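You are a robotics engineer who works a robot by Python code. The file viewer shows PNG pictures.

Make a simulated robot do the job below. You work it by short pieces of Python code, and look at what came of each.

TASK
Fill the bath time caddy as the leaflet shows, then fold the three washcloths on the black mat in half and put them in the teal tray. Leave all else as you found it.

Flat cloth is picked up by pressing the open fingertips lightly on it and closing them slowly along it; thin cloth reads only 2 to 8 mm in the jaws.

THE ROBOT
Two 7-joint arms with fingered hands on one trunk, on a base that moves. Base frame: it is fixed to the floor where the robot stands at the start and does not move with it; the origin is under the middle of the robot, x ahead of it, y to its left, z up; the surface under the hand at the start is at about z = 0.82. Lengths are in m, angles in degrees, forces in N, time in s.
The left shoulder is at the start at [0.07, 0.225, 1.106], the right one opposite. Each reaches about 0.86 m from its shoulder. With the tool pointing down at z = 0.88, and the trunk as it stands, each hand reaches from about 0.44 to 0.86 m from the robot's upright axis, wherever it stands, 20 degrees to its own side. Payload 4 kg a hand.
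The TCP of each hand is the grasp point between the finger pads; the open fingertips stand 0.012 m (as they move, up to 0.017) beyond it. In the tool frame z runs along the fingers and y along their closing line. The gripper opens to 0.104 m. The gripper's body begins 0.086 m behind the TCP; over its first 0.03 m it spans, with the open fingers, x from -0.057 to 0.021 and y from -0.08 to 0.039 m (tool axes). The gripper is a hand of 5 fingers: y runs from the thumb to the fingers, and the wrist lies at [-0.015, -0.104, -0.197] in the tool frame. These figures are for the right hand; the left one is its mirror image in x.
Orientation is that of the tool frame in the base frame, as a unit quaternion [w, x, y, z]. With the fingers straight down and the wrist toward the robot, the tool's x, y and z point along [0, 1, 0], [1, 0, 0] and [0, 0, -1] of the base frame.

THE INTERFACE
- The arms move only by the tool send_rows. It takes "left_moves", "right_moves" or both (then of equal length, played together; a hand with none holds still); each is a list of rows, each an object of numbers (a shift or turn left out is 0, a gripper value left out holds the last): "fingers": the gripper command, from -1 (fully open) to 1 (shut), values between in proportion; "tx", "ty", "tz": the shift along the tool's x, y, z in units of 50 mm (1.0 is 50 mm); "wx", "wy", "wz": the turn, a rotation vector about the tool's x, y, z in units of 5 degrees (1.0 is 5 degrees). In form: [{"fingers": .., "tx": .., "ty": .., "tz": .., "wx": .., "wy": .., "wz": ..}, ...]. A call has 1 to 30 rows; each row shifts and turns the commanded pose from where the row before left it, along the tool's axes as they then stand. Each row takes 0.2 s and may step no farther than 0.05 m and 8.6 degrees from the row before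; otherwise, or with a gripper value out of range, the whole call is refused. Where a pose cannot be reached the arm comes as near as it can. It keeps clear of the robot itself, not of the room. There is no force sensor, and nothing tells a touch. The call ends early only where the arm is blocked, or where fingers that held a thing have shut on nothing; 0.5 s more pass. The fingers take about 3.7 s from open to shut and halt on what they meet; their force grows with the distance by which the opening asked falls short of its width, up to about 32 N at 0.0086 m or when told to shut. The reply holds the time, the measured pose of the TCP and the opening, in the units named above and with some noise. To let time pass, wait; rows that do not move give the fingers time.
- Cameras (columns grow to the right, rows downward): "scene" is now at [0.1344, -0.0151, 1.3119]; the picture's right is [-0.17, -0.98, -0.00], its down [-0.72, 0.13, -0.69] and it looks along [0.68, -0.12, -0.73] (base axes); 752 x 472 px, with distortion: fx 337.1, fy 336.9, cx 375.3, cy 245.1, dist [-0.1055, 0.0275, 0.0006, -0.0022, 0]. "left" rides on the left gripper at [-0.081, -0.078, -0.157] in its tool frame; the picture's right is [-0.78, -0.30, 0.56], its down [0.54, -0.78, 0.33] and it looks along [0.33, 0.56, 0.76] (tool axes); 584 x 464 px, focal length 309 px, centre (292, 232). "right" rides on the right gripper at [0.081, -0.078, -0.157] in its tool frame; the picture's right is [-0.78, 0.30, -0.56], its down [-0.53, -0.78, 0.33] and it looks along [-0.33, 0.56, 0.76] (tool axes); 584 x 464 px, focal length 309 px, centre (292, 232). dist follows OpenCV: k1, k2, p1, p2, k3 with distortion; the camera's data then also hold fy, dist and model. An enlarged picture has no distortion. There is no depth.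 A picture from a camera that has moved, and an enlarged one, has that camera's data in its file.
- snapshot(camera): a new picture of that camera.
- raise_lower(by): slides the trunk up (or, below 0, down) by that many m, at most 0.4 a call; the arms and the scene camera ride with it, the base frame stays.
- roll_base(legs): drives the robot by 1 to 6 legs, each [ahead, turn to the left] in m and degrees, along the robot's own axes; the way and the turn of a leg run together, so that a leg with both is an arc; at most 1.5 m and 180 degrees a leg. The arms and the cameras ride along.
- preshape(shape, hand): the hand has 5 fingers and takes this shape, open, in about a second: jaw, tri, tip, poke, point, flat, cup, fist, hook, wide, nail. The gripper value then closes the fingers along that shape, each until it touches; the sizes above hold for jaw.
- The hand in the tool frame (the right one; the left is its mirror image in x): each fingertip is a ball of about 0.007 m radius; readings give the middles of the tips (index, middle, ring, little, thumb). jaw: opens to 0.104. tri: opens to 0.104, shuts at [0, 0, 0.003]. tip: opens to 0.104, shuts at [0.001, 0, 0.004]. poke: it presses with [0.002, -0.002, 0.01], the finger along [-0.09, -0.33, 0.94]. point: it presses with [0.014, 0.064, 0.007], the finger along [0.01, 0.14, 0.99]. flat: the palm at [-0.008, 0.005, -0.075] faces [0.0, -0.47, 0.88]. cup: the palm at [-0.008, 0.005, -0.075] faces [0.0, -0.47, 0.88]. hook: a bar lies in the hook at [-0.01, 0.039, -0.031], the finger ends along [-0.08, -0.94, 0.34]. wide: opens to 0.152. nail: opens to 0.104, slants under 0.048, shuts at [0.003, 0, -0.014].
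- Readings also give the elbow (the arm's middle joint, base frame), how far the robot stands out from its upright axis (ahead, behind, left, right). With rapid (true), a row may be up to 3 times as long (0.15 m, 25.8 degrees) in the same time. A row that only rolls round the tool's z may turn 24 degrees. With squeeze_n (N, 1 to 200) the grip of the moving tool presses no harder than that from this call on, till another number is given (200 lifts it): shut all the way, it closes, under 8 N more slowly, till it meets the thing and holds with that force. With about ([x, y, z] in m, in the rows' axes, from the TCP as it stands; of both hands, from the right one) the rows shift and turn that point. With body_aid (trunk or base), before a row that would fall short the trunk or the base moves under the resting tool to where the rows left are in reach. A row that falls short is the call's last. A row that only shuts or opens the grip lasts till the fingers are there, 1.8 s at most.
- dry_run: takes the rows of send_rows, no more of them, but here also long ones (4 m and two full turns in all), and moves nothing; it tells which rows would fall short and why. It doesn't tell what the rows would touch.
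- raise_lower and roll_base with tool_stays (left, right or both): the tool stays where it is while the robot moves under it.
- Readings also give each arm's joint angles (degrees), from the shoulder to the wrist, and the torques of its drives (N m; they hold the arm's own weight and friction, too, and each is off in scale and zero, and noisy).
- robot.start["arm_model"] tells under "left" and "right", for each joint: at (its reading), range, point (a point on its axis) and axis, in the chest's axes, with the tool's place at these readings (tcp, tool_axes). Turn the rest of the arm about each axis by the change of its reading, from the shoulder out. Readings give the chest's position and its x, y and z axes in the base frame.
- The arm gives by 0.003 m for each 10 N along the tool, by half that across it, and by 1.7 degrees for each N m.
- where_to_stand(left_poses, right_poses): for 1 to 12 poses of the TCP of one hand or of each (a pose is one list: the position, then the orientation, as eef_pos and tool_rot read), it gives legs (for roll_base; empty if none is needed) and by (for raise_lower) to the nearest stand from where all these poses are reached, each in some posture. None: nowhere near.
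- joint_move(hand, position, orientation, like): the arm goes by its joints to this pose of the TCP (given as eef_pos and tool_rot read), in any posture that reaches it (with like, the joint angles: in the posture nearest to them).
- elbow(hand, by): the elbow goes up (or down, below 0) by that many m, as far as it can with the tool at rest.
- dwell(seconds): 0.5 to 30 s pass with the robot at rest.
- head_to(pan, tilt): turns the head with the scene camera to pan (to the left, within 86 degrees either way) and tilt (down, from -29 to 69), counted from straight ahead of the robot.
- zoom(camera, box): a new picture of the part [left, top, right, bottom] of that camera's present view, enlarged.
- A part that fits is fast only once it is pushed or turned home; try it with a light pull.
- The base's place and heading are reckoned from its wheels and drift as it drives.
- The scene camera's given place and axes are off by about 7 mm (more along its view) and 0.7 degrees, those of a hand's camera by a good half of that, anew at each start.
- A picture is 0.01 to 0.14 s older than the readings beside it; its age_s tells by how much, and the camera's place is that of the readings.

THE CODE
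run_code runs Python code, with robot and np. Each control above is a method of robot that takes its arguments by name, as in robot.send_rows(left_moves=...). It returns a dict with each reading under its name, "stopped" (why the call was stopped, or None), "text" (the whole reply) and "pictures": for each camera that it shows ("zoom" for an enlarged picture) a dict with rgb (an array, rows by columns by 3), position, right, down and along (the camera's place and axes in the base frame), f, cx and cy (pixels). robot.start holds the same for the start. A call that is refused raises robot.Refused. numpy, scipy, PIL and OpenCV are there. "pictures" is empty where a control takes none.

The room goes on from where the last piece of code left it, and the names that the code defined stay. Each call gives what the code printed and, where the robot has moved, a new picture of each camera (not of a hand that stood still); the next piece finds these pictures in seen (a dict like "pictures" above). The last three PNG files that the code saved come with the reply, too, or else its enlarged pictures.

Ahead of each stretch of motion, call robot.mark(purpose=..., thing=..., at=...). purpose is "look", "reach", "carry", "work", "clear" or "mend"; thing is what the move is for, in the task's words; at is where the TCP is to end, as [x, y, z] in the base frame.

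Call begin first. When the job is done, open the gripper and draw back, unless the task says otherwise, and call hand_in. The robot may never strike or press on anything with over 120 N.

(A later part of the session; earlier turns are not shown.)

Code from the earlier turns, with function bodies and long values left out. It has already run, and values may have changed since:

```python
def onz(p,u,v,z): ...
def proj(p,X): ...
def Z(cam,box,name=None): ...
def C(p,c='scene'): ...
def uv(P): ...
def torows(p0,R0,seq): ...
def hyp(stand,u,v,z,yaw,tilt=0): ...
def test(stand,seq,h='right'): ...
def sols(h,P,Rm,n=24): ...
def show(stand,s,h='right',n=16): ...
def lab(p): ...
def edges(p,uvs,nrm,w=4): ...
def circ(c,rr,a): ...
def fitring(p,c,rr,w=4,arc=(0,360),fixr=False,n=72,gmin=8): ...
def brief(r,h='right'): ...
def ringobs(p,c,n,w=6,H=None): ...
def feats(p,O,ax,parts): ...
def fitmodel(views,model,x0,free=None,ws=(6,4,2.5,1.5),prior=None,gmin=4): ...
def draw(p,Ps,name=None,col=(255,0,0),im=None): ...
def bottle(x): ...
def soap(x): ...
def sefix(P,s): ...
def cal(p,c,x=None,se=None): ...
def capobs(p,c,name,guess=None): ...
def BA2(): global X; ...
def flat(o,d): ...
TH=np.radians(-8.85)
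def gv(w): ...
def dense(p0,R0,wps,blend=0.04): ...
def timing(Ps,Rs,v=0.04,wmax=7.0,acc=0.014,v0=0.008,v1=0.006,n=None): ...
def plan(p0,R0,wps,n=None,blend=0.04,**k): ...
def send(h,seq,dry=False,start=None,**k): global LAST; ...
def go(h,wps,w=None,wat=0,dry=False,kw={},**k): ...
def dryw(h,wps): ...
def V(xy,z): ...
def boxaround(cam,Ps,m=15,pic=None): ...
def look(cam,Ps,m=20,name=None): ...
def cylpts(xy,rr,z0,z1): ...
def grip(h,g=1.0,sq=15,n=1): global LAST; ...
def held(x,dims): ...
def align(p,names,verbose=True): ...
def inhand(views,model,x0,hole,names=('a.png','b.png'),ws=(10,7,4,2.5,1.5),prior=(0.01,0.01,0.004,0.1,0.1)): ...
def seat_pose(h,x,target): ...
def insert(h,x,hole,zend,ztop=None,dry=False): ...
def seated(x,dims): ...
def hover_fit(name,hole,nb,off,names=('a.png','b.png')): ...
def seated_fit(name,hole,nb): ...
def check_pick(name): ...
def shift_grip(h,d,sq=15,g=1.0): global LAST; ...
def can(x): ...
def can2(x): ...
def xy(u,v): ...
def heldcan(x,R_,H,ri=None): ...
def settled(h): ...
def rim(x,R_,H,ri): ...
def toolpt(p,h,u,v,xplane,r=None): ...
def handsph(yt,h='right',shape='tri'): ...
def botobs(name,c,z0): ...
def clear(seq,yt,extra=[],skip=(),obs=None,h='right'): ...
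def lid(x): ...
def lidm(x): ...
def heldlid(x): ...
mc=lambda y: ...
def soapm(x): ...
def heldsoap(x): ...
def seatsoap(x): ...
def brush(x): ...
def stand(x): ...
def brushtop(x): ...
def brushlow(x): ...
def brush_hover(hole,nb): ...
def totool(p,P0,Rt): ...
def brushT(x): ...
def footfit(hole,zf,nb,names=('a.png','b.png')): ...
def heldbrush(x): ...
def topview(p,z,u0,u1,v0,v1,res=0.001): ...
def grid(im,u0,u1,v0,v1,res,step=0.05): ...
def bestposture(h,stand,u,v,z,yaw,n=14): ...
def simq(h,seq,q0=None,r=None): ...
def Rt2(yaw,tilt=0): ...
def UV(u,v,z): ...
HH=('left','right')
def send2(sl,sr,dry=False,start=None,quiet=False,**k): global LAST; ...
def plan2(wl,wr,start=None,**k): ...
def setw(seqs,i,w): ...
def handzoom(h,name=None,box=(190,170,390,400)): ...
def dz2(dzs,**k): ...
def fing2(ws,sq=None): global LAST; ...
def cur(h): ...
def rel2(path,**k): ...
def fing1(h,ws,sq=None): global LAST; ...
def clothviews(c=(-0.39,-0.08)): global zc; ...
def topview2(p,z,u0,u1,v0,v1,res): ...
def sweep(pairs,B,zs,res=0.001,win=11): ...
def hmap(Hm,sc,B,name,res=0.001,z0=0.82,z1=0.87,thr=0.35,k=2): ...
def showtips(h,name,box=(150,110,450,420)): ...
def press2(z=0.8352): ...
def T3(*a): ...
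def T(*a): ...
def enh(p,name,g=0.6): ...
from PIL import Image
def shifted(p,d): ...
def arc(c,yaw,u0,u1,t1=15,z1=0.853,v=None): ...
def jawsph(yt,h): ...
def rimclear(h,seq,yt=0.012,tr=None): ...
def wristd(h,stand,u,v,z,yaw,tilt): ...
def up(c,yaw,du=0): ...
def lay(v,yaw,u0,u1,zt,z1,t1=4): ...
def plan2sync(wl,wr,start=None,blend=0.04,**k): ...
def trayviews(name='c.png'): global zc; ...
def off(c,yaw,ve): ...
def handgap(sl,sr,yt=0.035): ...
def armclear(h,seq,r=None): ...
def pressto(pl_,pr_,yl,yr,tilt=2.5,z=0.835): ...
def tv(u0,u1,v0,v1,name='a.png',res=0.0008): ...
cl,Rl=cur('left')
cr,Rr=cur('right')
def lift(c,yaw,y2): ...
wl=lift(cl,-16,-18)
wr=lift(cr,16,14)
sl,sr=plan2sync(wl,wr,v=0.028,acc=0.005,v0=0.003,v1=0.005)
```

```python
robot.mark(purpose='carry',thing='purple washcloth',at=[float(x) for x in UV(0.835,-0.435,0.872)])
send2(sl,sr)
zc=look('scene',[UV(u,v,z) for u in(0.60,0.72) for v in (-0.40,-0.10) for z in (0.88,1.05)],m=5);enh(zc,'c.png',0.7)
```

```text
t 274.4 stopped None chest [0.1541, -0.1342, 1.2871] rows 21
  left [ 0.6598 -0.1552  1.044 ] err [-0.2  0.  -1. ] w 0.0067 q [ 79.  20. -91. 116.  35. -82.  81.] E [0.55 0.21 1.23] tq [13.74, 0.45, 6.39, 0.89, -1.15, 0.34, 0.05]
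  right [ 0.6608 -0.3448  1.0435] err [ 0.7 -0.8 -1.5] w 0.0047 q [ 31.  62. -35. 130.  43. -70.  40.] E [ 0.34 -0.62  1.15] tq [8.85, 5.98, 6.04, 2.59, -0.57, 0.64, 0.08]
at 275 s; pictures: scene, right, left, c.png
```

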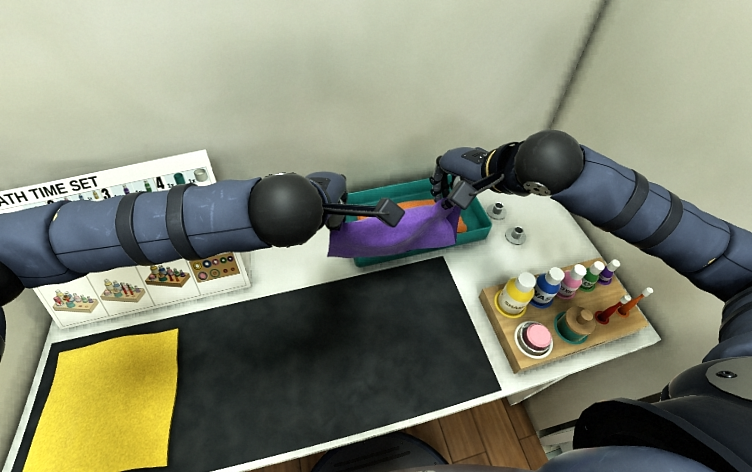

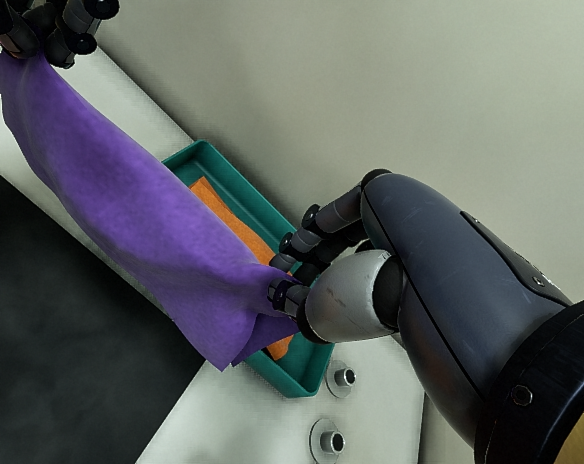

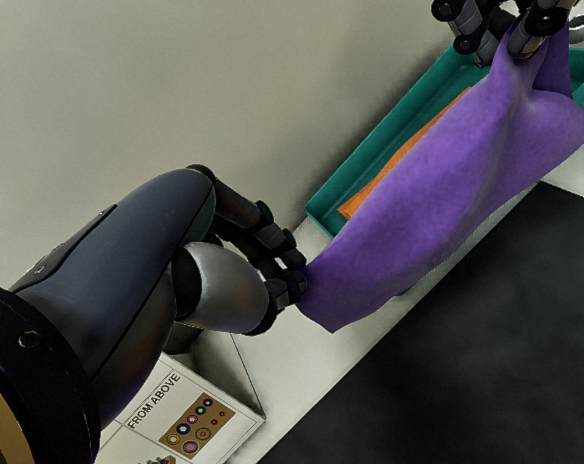

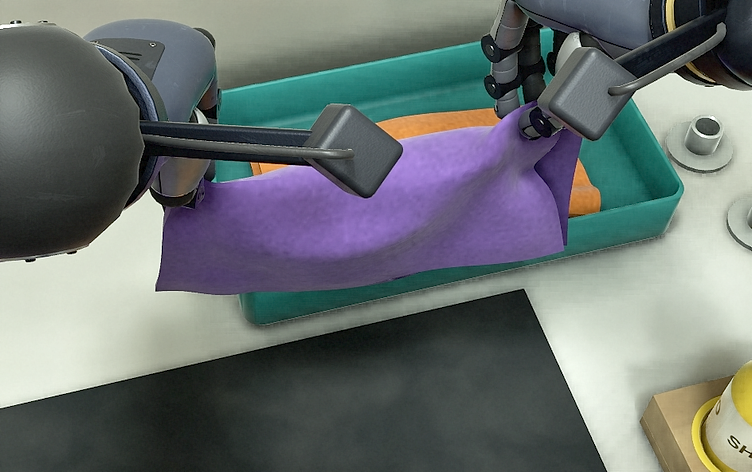

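```python
z1=C(Z('right',(170,270,320,390),None),'right');enh(z1,'a.png',0.6)
z2=look('scene',[UV(u,v,z) for u in(0.63,0.69) for v in (-0.39,-0.33) for z in (0.89,1.04)],m=3);enh(z2,'b.png',0.6)
z3=C(Z('left',(270,240,420,360),None),'left');enh(z3,'c.png',0.6)
```

```text
at 275 s; pictures: a.png, b.png, c.png
```

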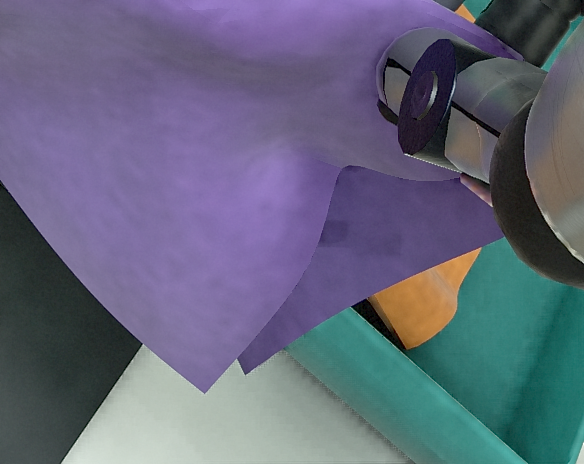

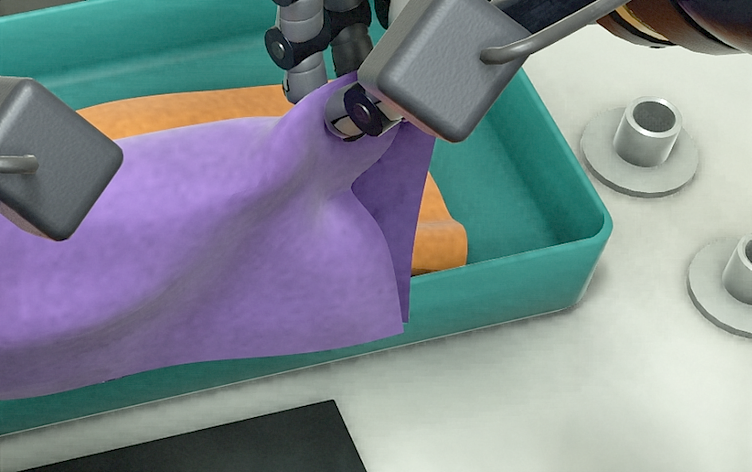

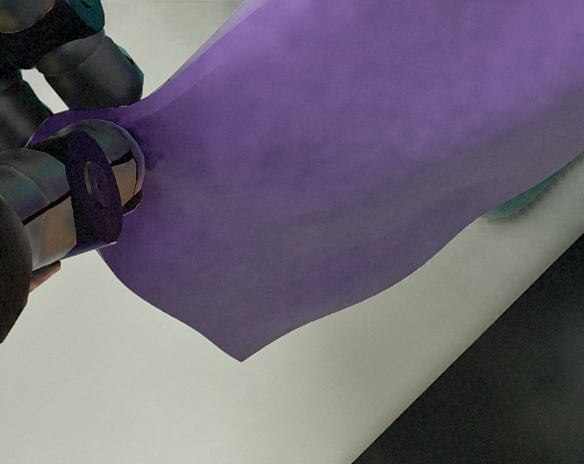

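```python
T((z1,(205,393)),(z2,(402,333)))
T((z1,(246,375)),(z2,(408,321)))
T((z3,(241,361)),(zc,(156,290)))
for st in [(0.172,-0.107,0,0.18)]:
    for t in (-5,0,5,10):
        print(t,wristd('left',st,0.835,-0.247,0.87,-18,t),wristd('right',st,0.835,-0.436,0.87,14,t),rimclear('left',[[UV(0.835,-0.247,0.868),Rt2(-18,t)]],0.022),rimclear('right',[[UV(0.835,-0.436,0.868),Rt2(14,t)]],0.022))
```

```text
[ 0.6352 -0.3712  0.9446] [0.0008 0.0008]
[ 0.6493 -0.3822  0.9292] [0.0006 0.0006]
[ 0.6727 -0.1258  0.9414] [0.0001 0.0001]
-5 0.644 0.572 {'back': (0.007, 0), 'left': (0.02, 0)} {'back': (0.008, 0), 'right': (0.026, 0)}
0 0.631 0.561 {'back': (0.01, 0), 'left': (0.021, 0)} {'back': (0.011, 0), 'right': (0.026, 0)}
5 0.619 0.551 {'back': (0.013, 0), 'left': (0.021, 0)} {'back': (0.014, 0), 'right': (0.026, 0)}
10 0.61 0.544 {'back': (0.014, 0), 'left': (0.021, 0)} {'back': (0.015, 0), 'right': (0.027, 0)}
at 275 s; pictures: none, as the robot has not moved
```

```python
def lay1(v,yaw,u0,u1,zt,z1,t1=6):
    return [(UV(u0-0.003,v,1.025),Rt2(yaw,5),0.04),(UV(u0,v,zt+0.008),Rt2(yaw,3),0.02),(UV(u0+0.016,v,zt-0.025),Rt2(yaw,3),0.03),(UV(u1-0.042,v,z1+0.025),Rt2(yaw,t1),0.04),(UV(u1,v,z1),Rt2(yaw,t1))]
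wl=lay1(-0.247,-18,0.742,0.842,0.965,0.875);wr=lay1(-0.437,14,0.748,0.842,0.962,0.875,t1=2)
sl,sr=plan2sync(wl,wr,v=0.018,acc=0.005,v0=0.004,v1=0.005)
d=send2(sl,sr,dry=True);print(len(sl),d,handgap(sl,sr,0.01),clear(sr,0.01),rimclear('left',sl,0.022),rimclear('right',sr,0.022))
print(armclear('left',sl),armclear('right',sr))
if 'every row' in d:
    robot.mark(purpose='carry',thing='purple washcloth',at=[float(x) for x in wr[-1][0]])
    send2(sl,sr);trayviews()
```

```text
20 every row is in reach 0.0166 {} {'back': (0.009, 19), 'left': (0.025, 19)} {'back': (0.01, 19), 'right': (0.028, 19)}
({}, array([0.53, 0.03, 1.16]), array([ 67., -12., -95.,  37.,  39., -41.,  56.])) ({}, array([ 0.43, -0.53,  1.1 ]), array([ 43.,  39., -43.,  65.,  55., -47.,  -2.]))
t 279.3 stopped None chest [0.1543, -0.1345, 1.2871] rows 20
  left [ 0.8417 -0.2469  0.8748] err [-0.3  0.1 -0.2] w 0.0065 q [ 65. -12. -91.  38.  36. -42.  54.] E [0.53 0.03 1.15] tq [16.25, -1.65, 2.94, 2.0, -0.57, 0.64, 0.05]
  right [ 0.842  -0.436   0.8747] err [ 0.2  1.  -0.3] w 0.0042 q [ 42.  39. -42.  66.  54. -47.  -2.] E [ 0.43 -0.53  1.1 ] tq [14.93, 4.77, 5.12, 4.17, -0.01, 0.83, 0.09]
at 279 s; pictures: scene, right, left, c.png
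```

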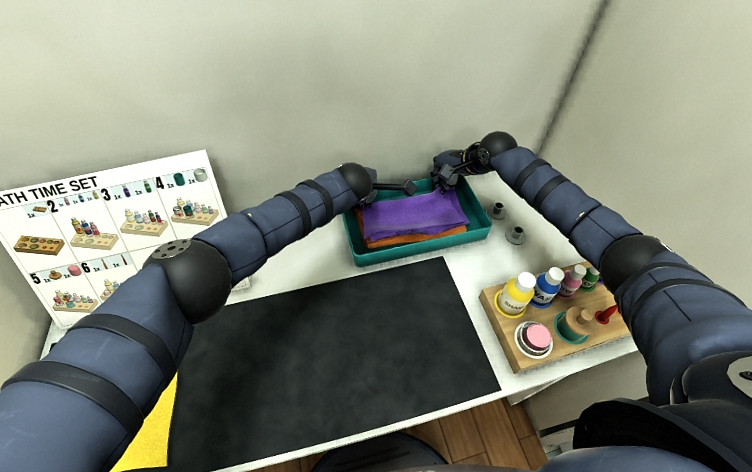

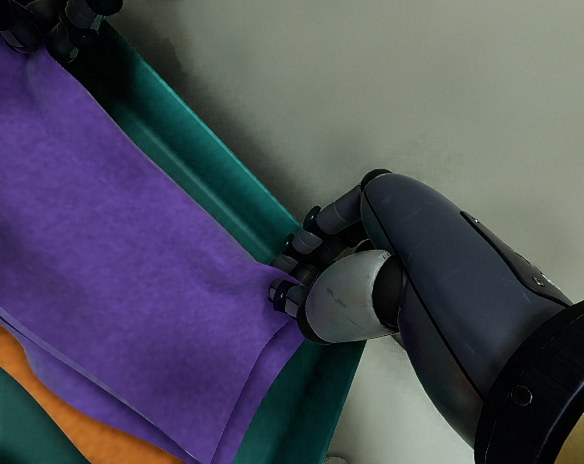

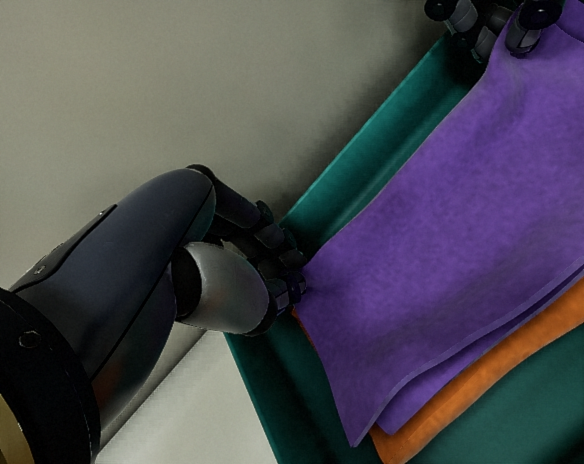

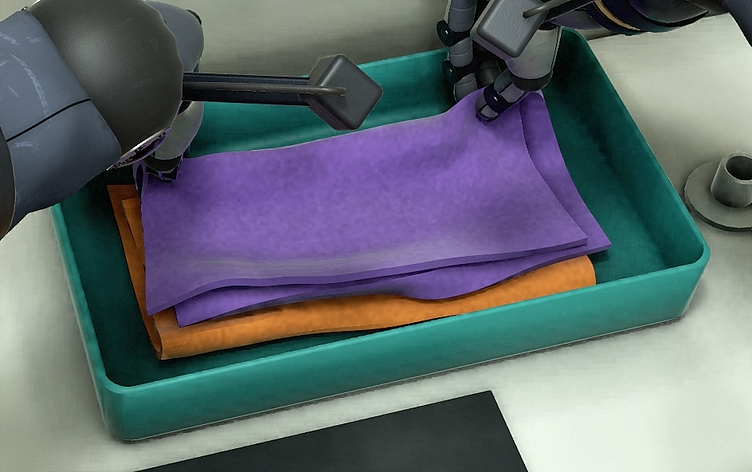

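```python
cl,Rl=cur('left');cr,Rr=cur('right')
def off1(c,yaw,t,ue,ve,ye):
    return [(UV(c[0]+0.006,c[1],c[2]+0.012),Rt2(yaw,t+1),0.01),(UV(c[0]+0.012,c[1],c[2]+0.035),Rt2(yaw,t+2),0.02),(UV(c[0]-0.02,c[1]+0.01,0.945),Rt2(yaw,t+1),0.03),(UV(0.70,(c[1]+ve)/2-0.01,0.955),Rt2((yaw+ye)/2,3),0.06),(UV(ue,ve,0.95),Rt2(ye,2))]
wl=off1(cl,-18,6,0.62,-0.04,-24);wr=off1(cr,14,2,0.615,-0.235,10)
sl,sr=plan2sync(wl,wr,v=0.04,acc=0.008,v0=0.004,v1=0.01)
print(len(sl),rimclear('left',sl[:5],0.022),rimclear('right',sr[:5],0.022),rimclear('left',sl[5:],0.035),rimclear('right',sr[5:],0.035),clear(sr,0.035),handgap(sl,sr))
print(armclear('left',sl),armclear('right',sr))
d=send2(sl,sr,dry=True);print(d)
```

```text
14 {'back': (0.01, 0), 'left': (0.029, 0)} {'back': (0.01, 0)} {} {} {} 0.019
({}, array([0.48, 0.32, 1.18]), array([ 67.,  42., -94., 125.,  28., -67.,  70.])) ({}, array([ 0.37, -0.53,  1.05]), array([ 26.,  39., -49., 130.,  17., -85.,  51.]))
every row is in reach
at 279 s; pictures: scene
```

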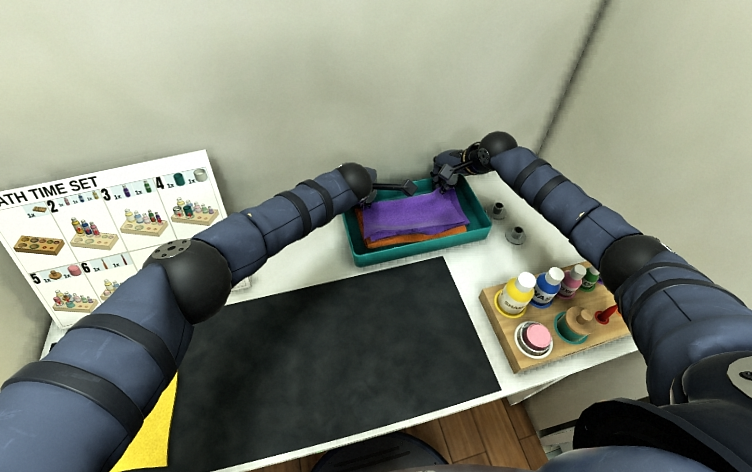

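```python
def off1(c,yaw,t,ue,ve,ye):
    return [(UV(c[0]+0.006,c[1],c[2]+0.012),Rt2(yaw,t+1),0.01),(UV(c[0]+0.012,c[1],c[2]+0.035),Rt2(yaw,t+2),0.02),(UV(c[0]-0.02,c[1]+0.01,0.95),Rt2(yaw,t+1),0.03),(UV(0.70,(c[1]+ve)/2-0.01,0.98),Rt2((yaw+ye)/2,3),0.06),(UV(ue,ve,0.99),Rt2(ye,2))]
robot.mark(purpose='clear',thing='purple washcloth',at=[float(x) for x in UV(0.62,-0.25,0.99)])
fing2([0.028])
cl,Rl=cur('left');cr,Rr=cur('right')
wl=off1(cl,-18,6,0.63,-0.05,-24);wr=off1(cr,14,2,0.62,-0.25,10)
sl,sr=plan2sync(wl,wr,v=0.04,acc=0.008,v0=0.004,v1=0.01);setw((sl,sr),5,0.056)
print(armclear('left',sl),armclear('right',sr))
d=send2(sl,sr,dry=True);print(d)
if 'every row' in d:
    send2(sl,sr);trayviews()
```

```text
t 280.6 None
  left [ 0.8417 -0.2469  0.8748] w 0.0295 [[-0.0061, 0.0206, 0.0042], [0.0104, 0.0204, 0.0035], [0.0277, 0.0224, -0.0002], [0.0429, 0.0231, -0.0125], [0.0001, -0.0225, 0.003]]
  right [ 0.8418 -0.436   0.8753] w 0.0293 [[0.0057, 0.0223, 0.0044], [-0.0116, 0.0208, 0.0042], [-0.0272, 0.0223, 0.0003], [-0.0416, 0.0238, -0.0125], [0.0001, -0.0232, 0.0027]]
({}, array([0.49, 0.32, 1.2 ]), array([ 71.,  41., -90., 126.,  35., -71.,  68.])) ({}, array([ 0.38, -0.55,  1.08]), array([ 31.,  43., -47., 133.,  25., -89.,  51.]))
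every row is in reach
t 284.0 stopped None chest [0.1544, -0.1342, 1.2878] rows 14
  left [ 0.6293 -0.0509  0.9905] err [-0.8 -0.8  0.5] w 0.0549 q [ 71.  41. -90. 126.  35. -71.  69.] E [0.49 0.32 1.2 ] tq [12.23, 1.1, 6.05, 1.5, -0.64, 0.34, -0.03]
  right [ 0.6202 -0.2509  0.9911] err [ 0.  -0.9  1.1] w 0.0557 q [ 31.  43. -47. 133.  25. -89.  51.] E [ 0.38 -0.55  1.08] tq [10.03, 2.48, 4.74, 3.35, -0.47, 0.53, 0.03]
at 284 s; pictures: scene, right, left, c.png
```

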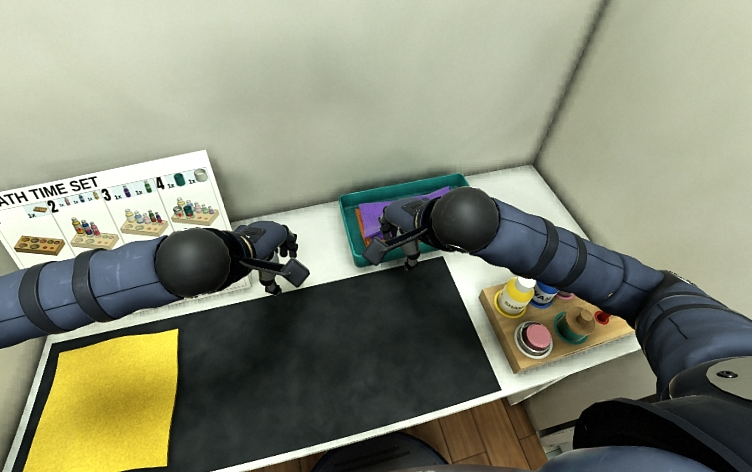

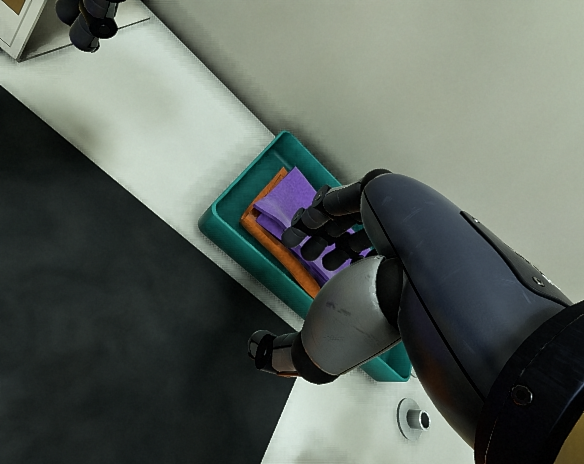

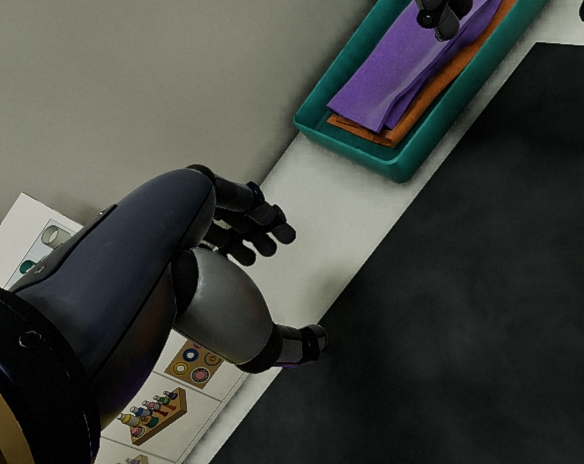

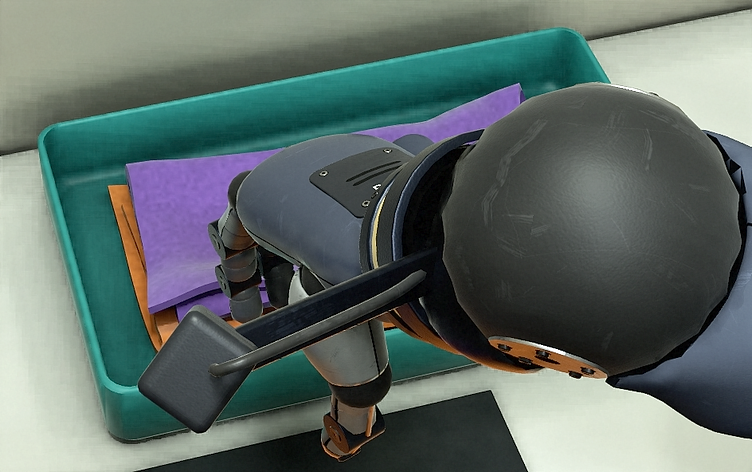

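```python
robot.mark(purpose='reach',thing='yellow washcloth',at=[float(x) for x in UV(0.531,0.245,0.835)])
LAST=robot.roll_base(legs=[[-0.045,34]]);b=LAST['robot x, y, heading'];print(LAST['stopped'],b,np.round(uv(np.array(b)),4),b[2]-np.degrees(TH))
for h in HH: e=LAST[h+'_elbow'];print(h,np.round(cur(h)[0],3),np.round([*uv(e),e[2]],3))
trayviews()
ps=C(robot.snapshot(camera='scene')['pictures']['scene']);pl=C(robot.snapshot(camera='left')['pictures']['left'],'left');pr=C(robot.snapshot(camera='right')['pictures']['right'],'right')
ims=[grid(topview(p,0.8275,0.34,0.76,0.14,0.56,0.001),0.34,0.76,0.14,0.56,0.001) for p in (ps,pl,pr)]
Image.fromarray(np.hstack(ims)).save('a.png')
```

```text
None [0.1091, -0.1418, 26.3] [ 0.1296 -0.1233] 35.15
left [0.471 0.189 0.99 ] [0.149 0.41  1.2  ]
right [0.579 0.02  0.992] [ 0.557 -0.358  1.079]
at 286 s; pictures: scene, right, left, c.png, a.png
```

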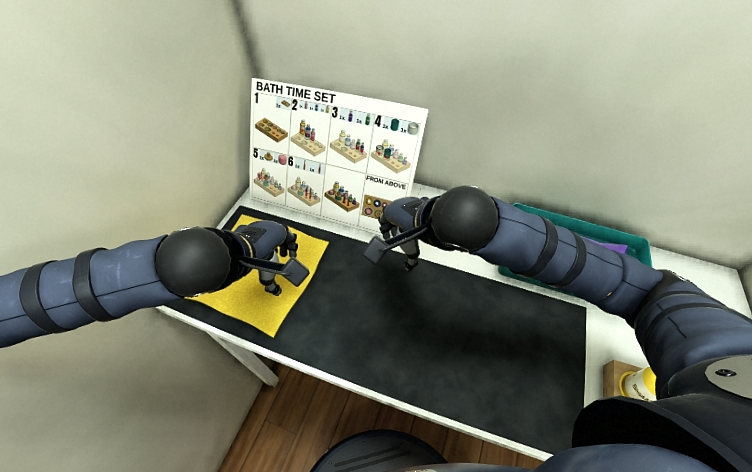

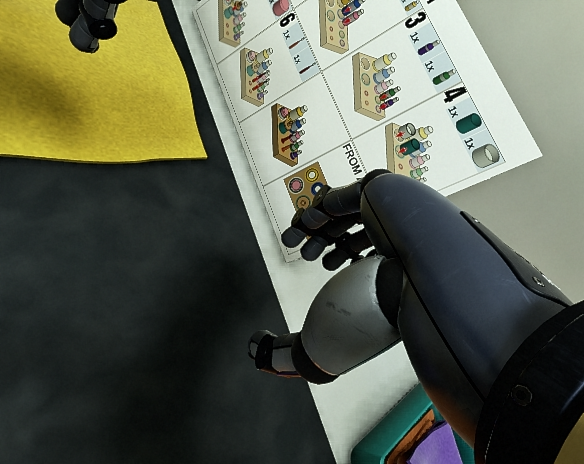

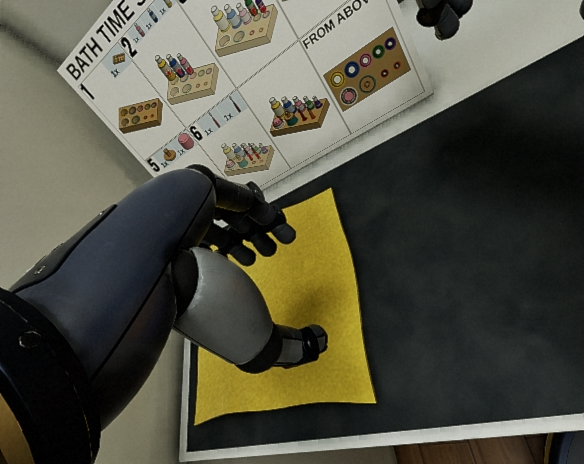

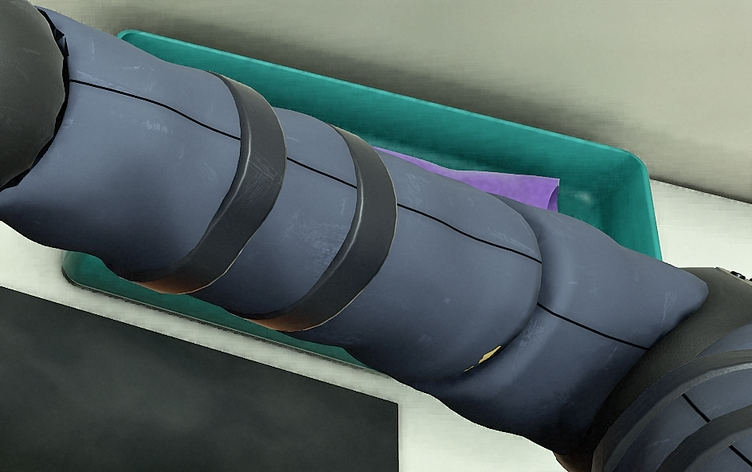

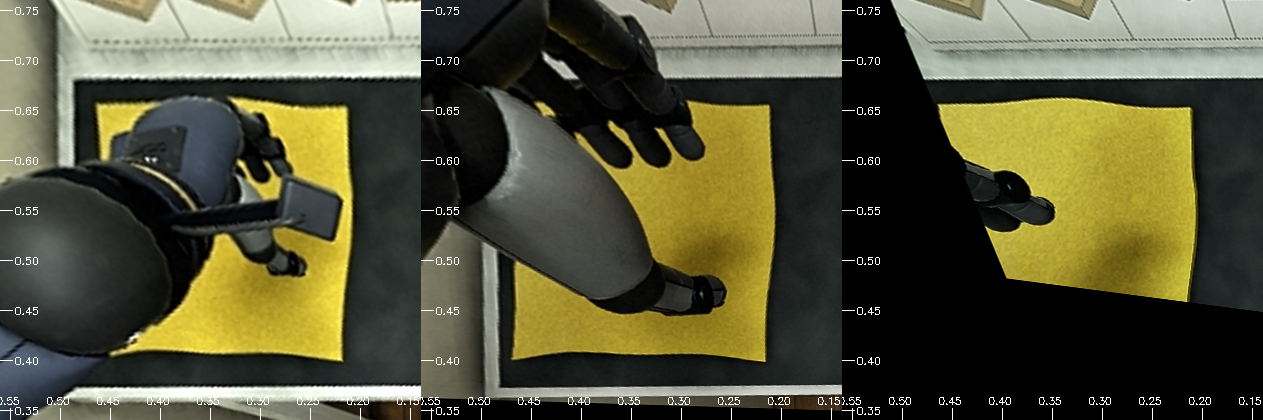

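```python
zw=C(Z('scene',(150,290,330,472),None),'scene');enh(zw,'a.png',0.6)
zw2=C(Z('left',(130,330,300,464),None),'left');enh(zw2,'b.png',0.6)
for v in (0.505,0.515,0.525):
    print(v,np.round(proj(zw,np.array([UV(u,v,0) for u in(0.3,0.4,0.5)])),0).tolist(),np.round(proj(ps,np.array([UV(0.935,v,z) for z in(1.1,1.3)])),0).tolist())
```

```text
0.505 [[420.0, 283.0], [451.0, 225.0], [480.0, 171.0]] [[258.0, 57.0], [232.0, -40.0]]
0.515 [[415.0, 281.0], [446.0, 222.0], [475.0, 169.0]] [[255.0, 56.0], [228.0, -40.0]]
0.525 [[410.0, 278.0], [441.0, 220.0], [470.0, 167.0]] [[251.0, 56.0], [224.0, -40.0]]
at 286 s; pictures: a.png, b.png
```

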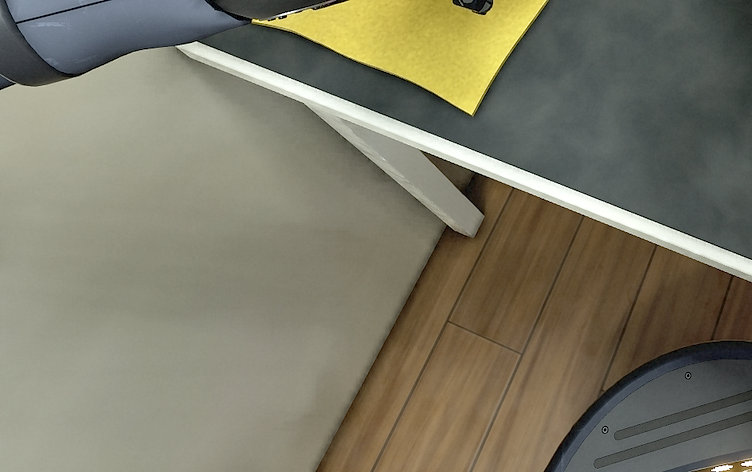

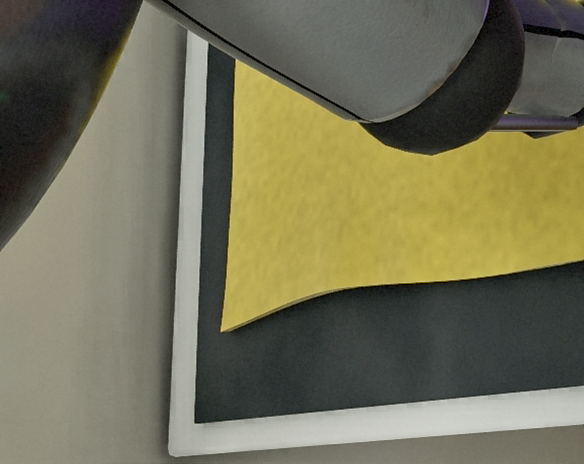

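```python
for q in[(446,225),(380,352),(317,470),(474,175)]: print(np.round(uv(onz(zw,*q,0)),4))
print('table corner',np.round(uv(onz(zw2,169,454,0.8205)),4))
def wallL(seq,yt=0.035):
    S=jawsph(yt,'left');m=(9,)
    for k,s in enumerate(seq):
        Wd=s[0]+S[:,:3]@s[1].T;d=0.515-np.array([uv(w)[1] for w in Wd])-S[:,3]
        if d.min()<m[0]: m=(round(float(d.min()),3),k,int(d.argmin()))
    return m
for vl,vr,yl,yr in[(0.432,0.24,0,30),(0.43,0.24,-5,26),(0.428,0.24,-8,24),(0.43,0.24,4,34)]:
    wl=[(UV(0.52,vl-0.05,0.93),Rt2(yl+2,1.8),0.06),(UV(0.5305,vl,0.885),Rt2(yl,1.8),0.03),(UV(0.5305,vl,0.853),Rt2(yl,1.8))]
    wr=[(UV(0.54,vr-0.05,0.93),Rt2(yr+4,1.8),0.06),(UV(0.529,vr,0.885),Rt2(yr,1.8),0.03),(UV(0.529,vr,0.853),Rt2(yr,1.8))]
    sl,sr=plan2sync(wl,wr,v=0.04)
    print(vl,yl,yr,len(sl),wallL(sl),handgap(sl,sr),armclear('left',sl),armclear('right',sr))
```

```text
[0.3963 0.5129]
[0.1897 0.509 ]
[0.0246 0.5082]
[0.4892 0.5111]
table corner [0.3624 0.5035]
0.432 0 30 11 (0.018, 9, 52) 0.0176 ({'wallL': (0.008, 9)}, array([0.14, 0.41, 1.18]), array([ 68.,  40., -97.,  68.,  88., -26.,  -9.])) ({}, array([ 0.48, -0.14,  1.03]), array([ 37.,   1., -65.,  81.,  -3., -82.,  69.]))
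0.43 -5 26 11 (0.01, 9, 52) 0.0164 ({'wallL': (0.0, 9)}, array([0.15, 0.4 , 1.18]), array([ 67.,  40., -95.,  66.,  96., -28., -23.])) ({}, array([ 0.47, -0.13,  1.03]), array([ 37.,  -1., -64.,  79.,  -4., -84.,  72.]))
0.428 -8 24 11 (0.007, 10, 52) 0.015 ({'wallL': (-0.003, 10)}, array([0.15, 0.4 , 1.18]), array([ 66.,  39., -94.,  65., 100., -29., -29.])) ({}, array([ 0.47, -0.13,  1.03]), array([ 37.,  -1., -64.,  79.,  -5., -85.,  74.]))
0.43 4 34 11 (0.024, 10, 46) 0.0174 ({'wallL': (0.018, 10)}, array([0.14, 0.41, 1.19]), array([ 68.,  41., -98.,  70.,  78., -25.,   4.])) ({}, array([ 0.48, -0.14,  1.03]), array([ 37.,   2., -65.,  82.,  -1., -80.,  66.]))
at 286 s; pictures: none, as the robot has not moved
```

```python
yl,yr=3,33;vl,vr=0.431,0.246;ul,ur=0.5445,0.541
wl=[(UV(0.53,vl-0.05,0.93),Rt2(yl+2,2.5),0.06),(UV(ul,vl,0.885),Rt2(yl,2.5),0.03),(UV(ul,vl,0.853),Rt2(yl,2.5))]
wr=[(UV(0.55,vr-0.055,0.93),Rt2(yr+3,2.5),0.06),(UV(ur,vr,0.885),Rt2(yr,2.5),0.03),(UV(ur,vr,0.853),Rt2(yr,2.5))]
sl,sr=plan2sync(wl,wr,v=0.038)
d=send2(sl,sr,dry=True);print(d,wallL(sl),handgap(sl,sr),armclear('left',sl),armclear('right',sr))
if 'every row' in d and handgap(sl,sr)>0.008:
    robot.mark(purpose='reach',thing='yellow washcloth',at=[float(x) for x in UV(ur,vr,0.835)])
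    send2(sl,sr);trayviews();tv(0.38,0.70,0.17,0.51)
```

```text
every row is in reach (0.023, 9, 46) 0.0167 ({'wallL': (0.015, 10)}, array([0.15, 0.4 , 1.18]), array([ 68.,  38., -97.,  67.,  82., -25.,  -2.])) ({}, array([ 0.48, -0.14,  1.03]), array([ 38.,   1., -64.,  79.,  -2., -78.,  66.]))
t 289.1 stopped None chest [0.111, -0.1396, 1.2881] rows 11
  left [0.545  0.4305 0.8529] err [ 0.4 -0.6 -0.1] w 0.0549 q [ 67.  38. -96.  67.  82. -25.  -1.] E [0.16 0.4  1.18] tq [15.77, 2.03, 5.83, 0.78, 0.06, 1.12, 0.02]
  right [0.5412 0.2458 0.8532] err [ 0.2 -0.2  0.2] w 0.0557 q [ 37.   1. -63.  80.  -2. -78.  65.] E [ 0.48 -0.14  1.03] tq [12.57, -4.51, 3.6, 5.71, -0.72, 0.27, 0.07]
at 289 s; pictures: scene, right, left, c.png, a.png
```

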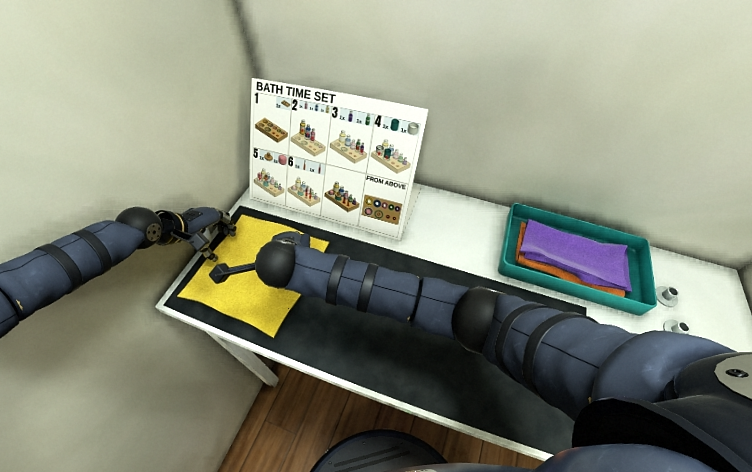

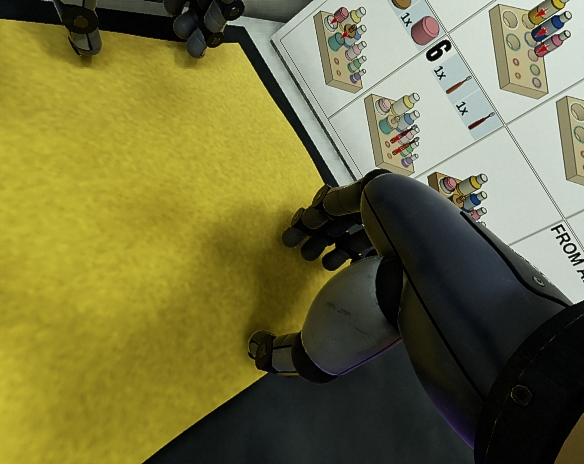

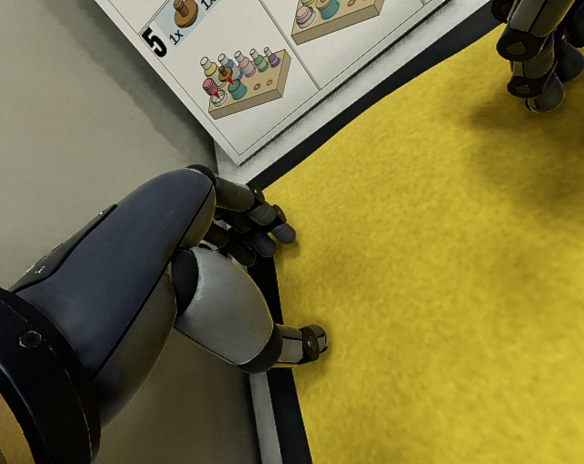

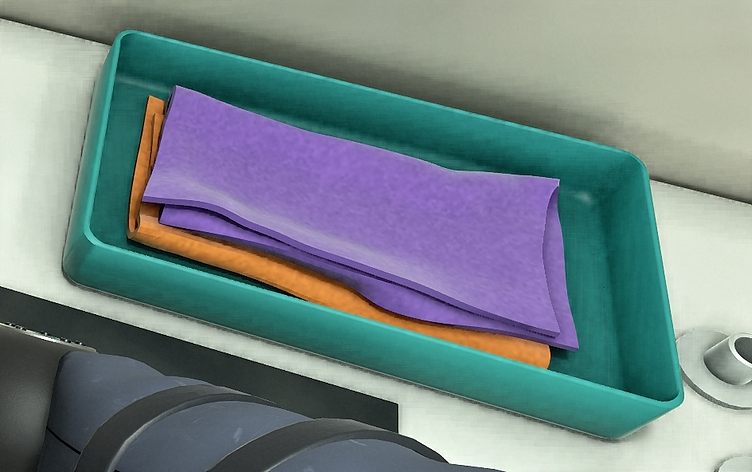

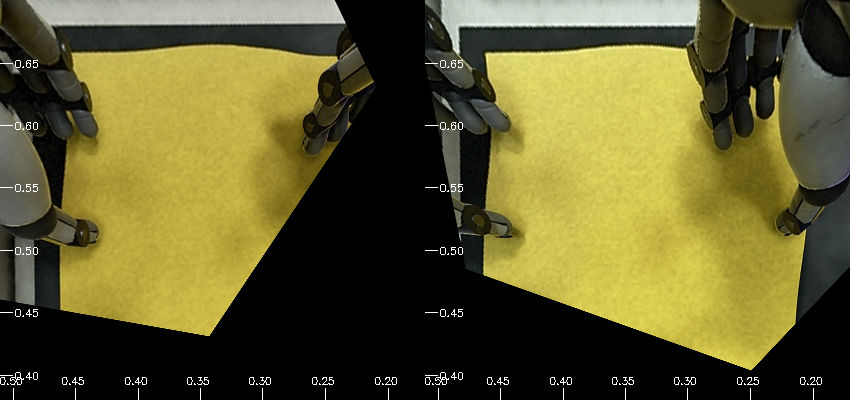

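```python
pressto((ul,vl),(ur,vr+0.001),yl,yr)
robot.mark(purpose='work',thing='yellow washcloth',at=[float(x) for x in UV(ur,vr,0.835)])
fing2([0.051,0.046,0.041,0.036,0.031,0.026],20)
tv(0.38,0.70,0.17,0.51,'c.png')
```

```text
t 290.1 stopped None chest [0.1096, -0.1408, 1.288] rows 3
  left [0.5448 0.4306 0.8382] err [ 0.3 -0.4  3.2] w 0.0553 q [ 65.  37. -95.  64.  84. -24.  -6.] E [0.16 0.4  1.17] tq [13.33, 1.7, 4.19, -0.04, 0.01, 0.62, 0.01]
  right [0.5403 0.2475 0.8381] err [-0.7  0.6  3.1] w 0.0559 q [ 37.   1. -65.  76.  -2. -76.  67.] E [ 0.48 -0.14  1.03] tq [11.44, -4.24, 2.93, 3.77, -0.24, 0.01, -0.04]
t 293.1 None
  left [0.5455 0.4311 0.8361] w 0.0224 [[-0.0059, 0.0168, 0.0025], [0.0109, 0.0188, 0.0031], [0.0282, 0.0148, -0.0005], [0.0432, 0.0172, -0.012], [-0.0005, -0.009, -0.0005]]
  right [0.5412 0.2477 0.8364] w 0.0213 [[0.0056, 0.0159, 0.0034], [-0.0115, 0.0192, 0.0045], [-0.0278, 0.0152, 0.0004], [-0.0427, 0.0168, -0.012], [-0.0005, -0.01, 0.0017]]
at 293 s; pictures: scene, right, left, c.png
```

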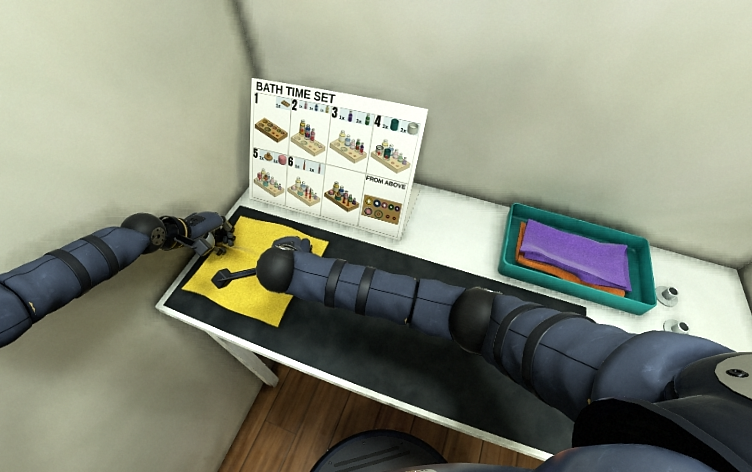

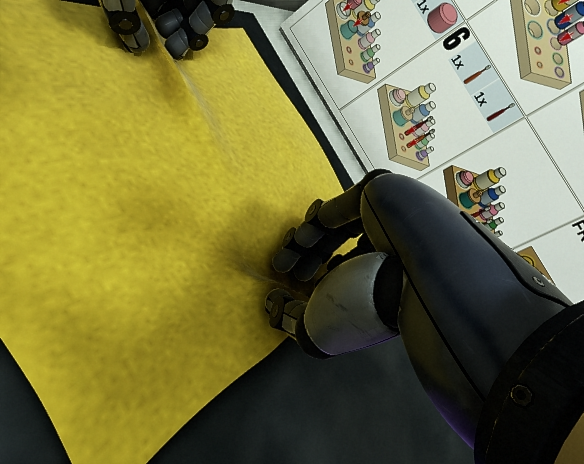

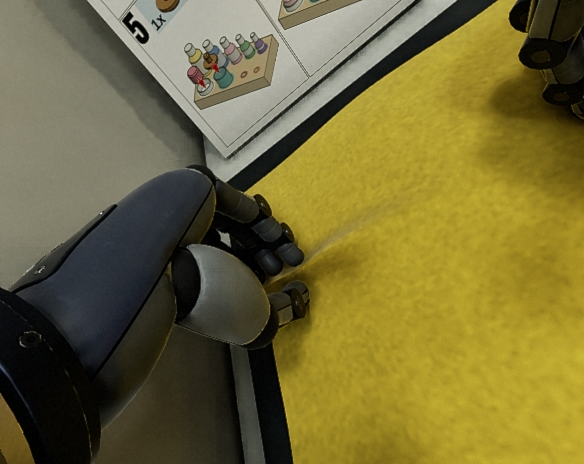

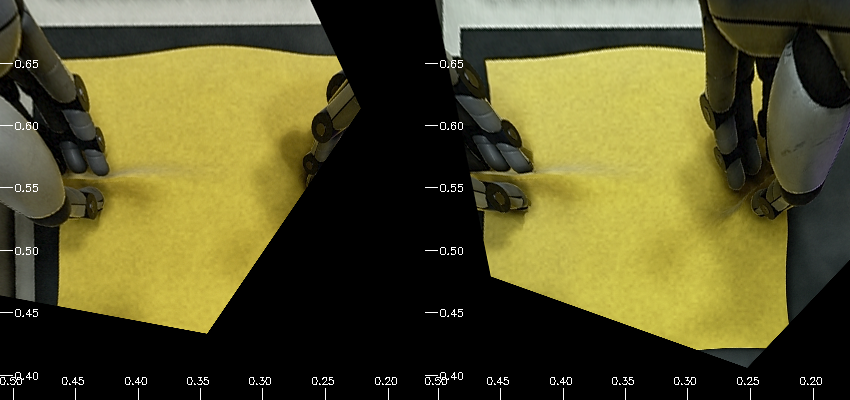

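```python
fing2([0.021,0.016,0.012,0],20)
ps=C(robot.snapshot(camera='scene')['pictures']['scene'])
for n,q in dict(NL=(182,288),NR=(279,327)).items(): print(n,np.round(uv(onz(ps,*q,0.827)),4))
zy=look('scene',[UV(u,v,0.83) for u in(0.38,0.68) for v in (0.19,0.48)],m=3)
Image.fromarray(grid(topview(zy,0.8275,0.38,0.70,0.17,0.51,0.0008),0.38,0.70,0.17,0.51,0.0008)).save('c.png')
enh(handzoom('left'),'a.png',0.6);enh(handzoom('right'),'b.png',0.6)
```

```text
t 294.7 None
  left [0.5451 0.4313 0.8362] w 0.0129 [[-0.0054, 0.0121, 0.0021], [0.0109, 0.0139, 0.0032], [0.0283, 0.0102, 0.0008], [0.0432, 0.0119, -0.0115], [-0.0006, -0.0034, 0.0003]]
  right [0.5408 0.2474 0.8356] w 0.0118 [[0.0058, 0.0097, 0.0013], [-0.0113, 0.0116, 0.0013], [-0.0277, 0.0118, 0.0], [-0.043, 0.0122, -0.0118], [0.0009, 0.0039, -0.003]]
NL [0.4229 0.47  ]
NR [0.423  0.2175]
at 295 s; pictures: scene, right, left, c.png, a.png, b.png
```

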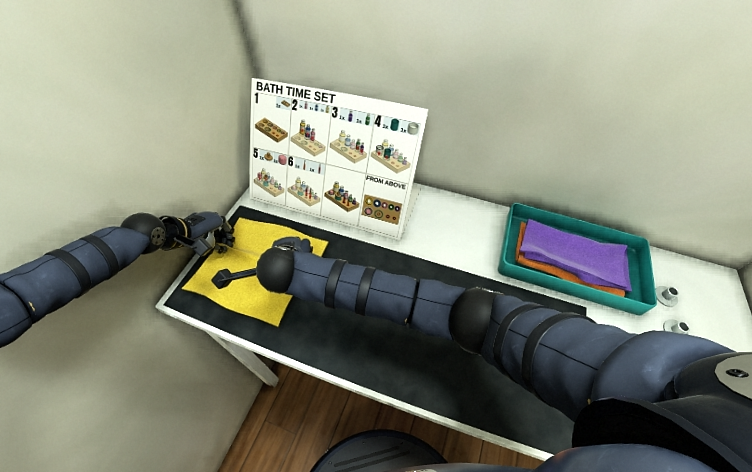

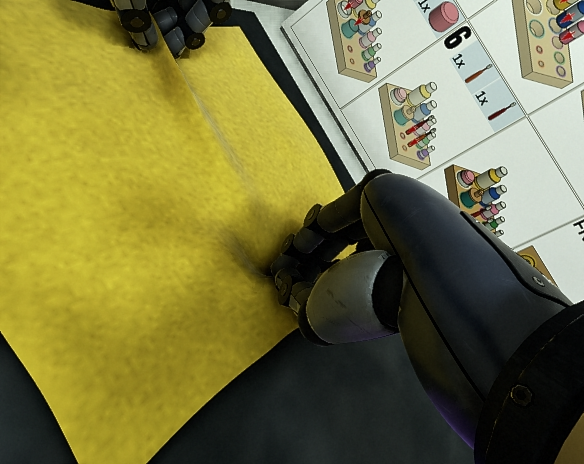

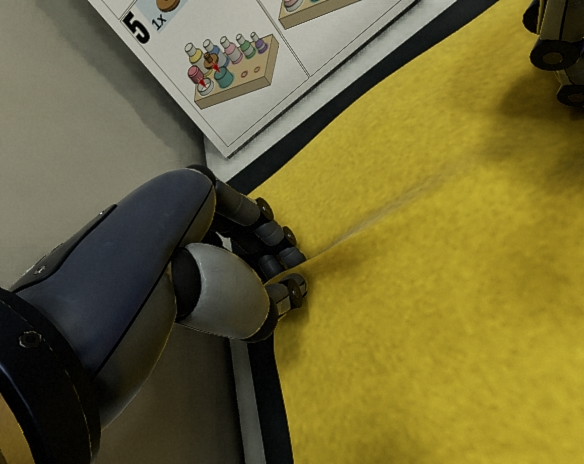

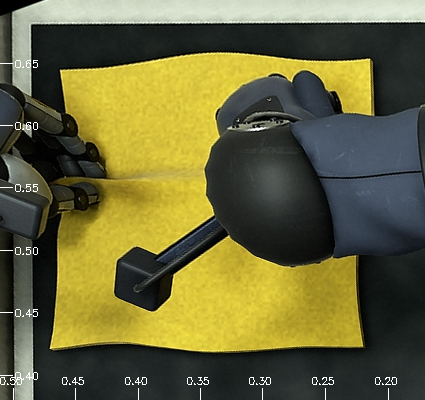

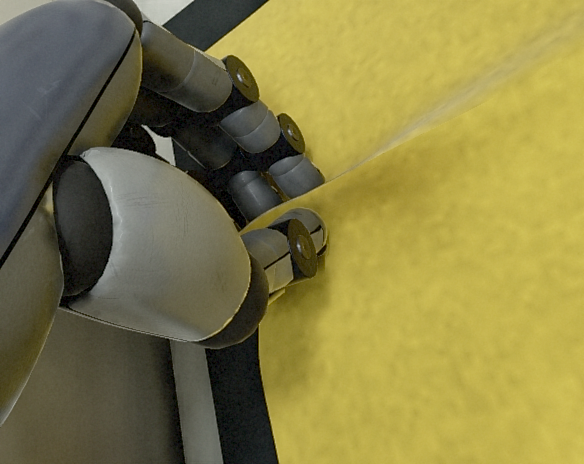

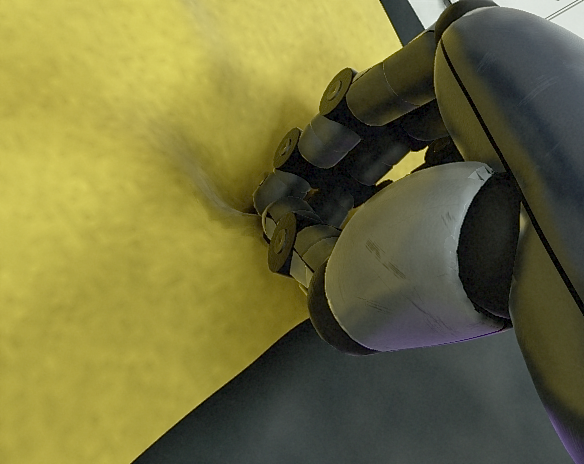

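```python
robot.mark(purpose='mend',thing='yellow washcloth',at=[float(x) for x in UV(0.553,0.247,0.835)])
cr,Rr=cur('right')
send('right',[[UV(cr[0],cr[1],0.841),Rr,None],[UV(cr[0]+0.002,cr[1],0.85),Rr,None]])
print(LAST['right_fingertips'])
enh(handzoom('right'),'b.png',0.6)
```

```text
t 295.7 stopped None | right [0.5746, 0.1601, 0.8497] [0.015, 0.542, 0.84, 0.018] w 0.0059 q [37.6, 1.1, -64.1, 78.4, -2.0, -77.8, 65.8] elbow [0.455, -0.209, 1.031] chest [0.1108, -0.1402, 1.2878]
  err mm [ 0.2 -0.9 -0.3] deg [-0.06 -0.1  -0.  ] rows 2
[[0.0065, 0.0109, 0.0028], [-0.0107, 0.0095, 0.0026], [-0.0279, 0.0071, 0.0004], [-0.042, 0.0101, -0.0112], [0.0012, 0.0034, -0.002]]
at 296 s; pictures: scene, right, left, b.png
```

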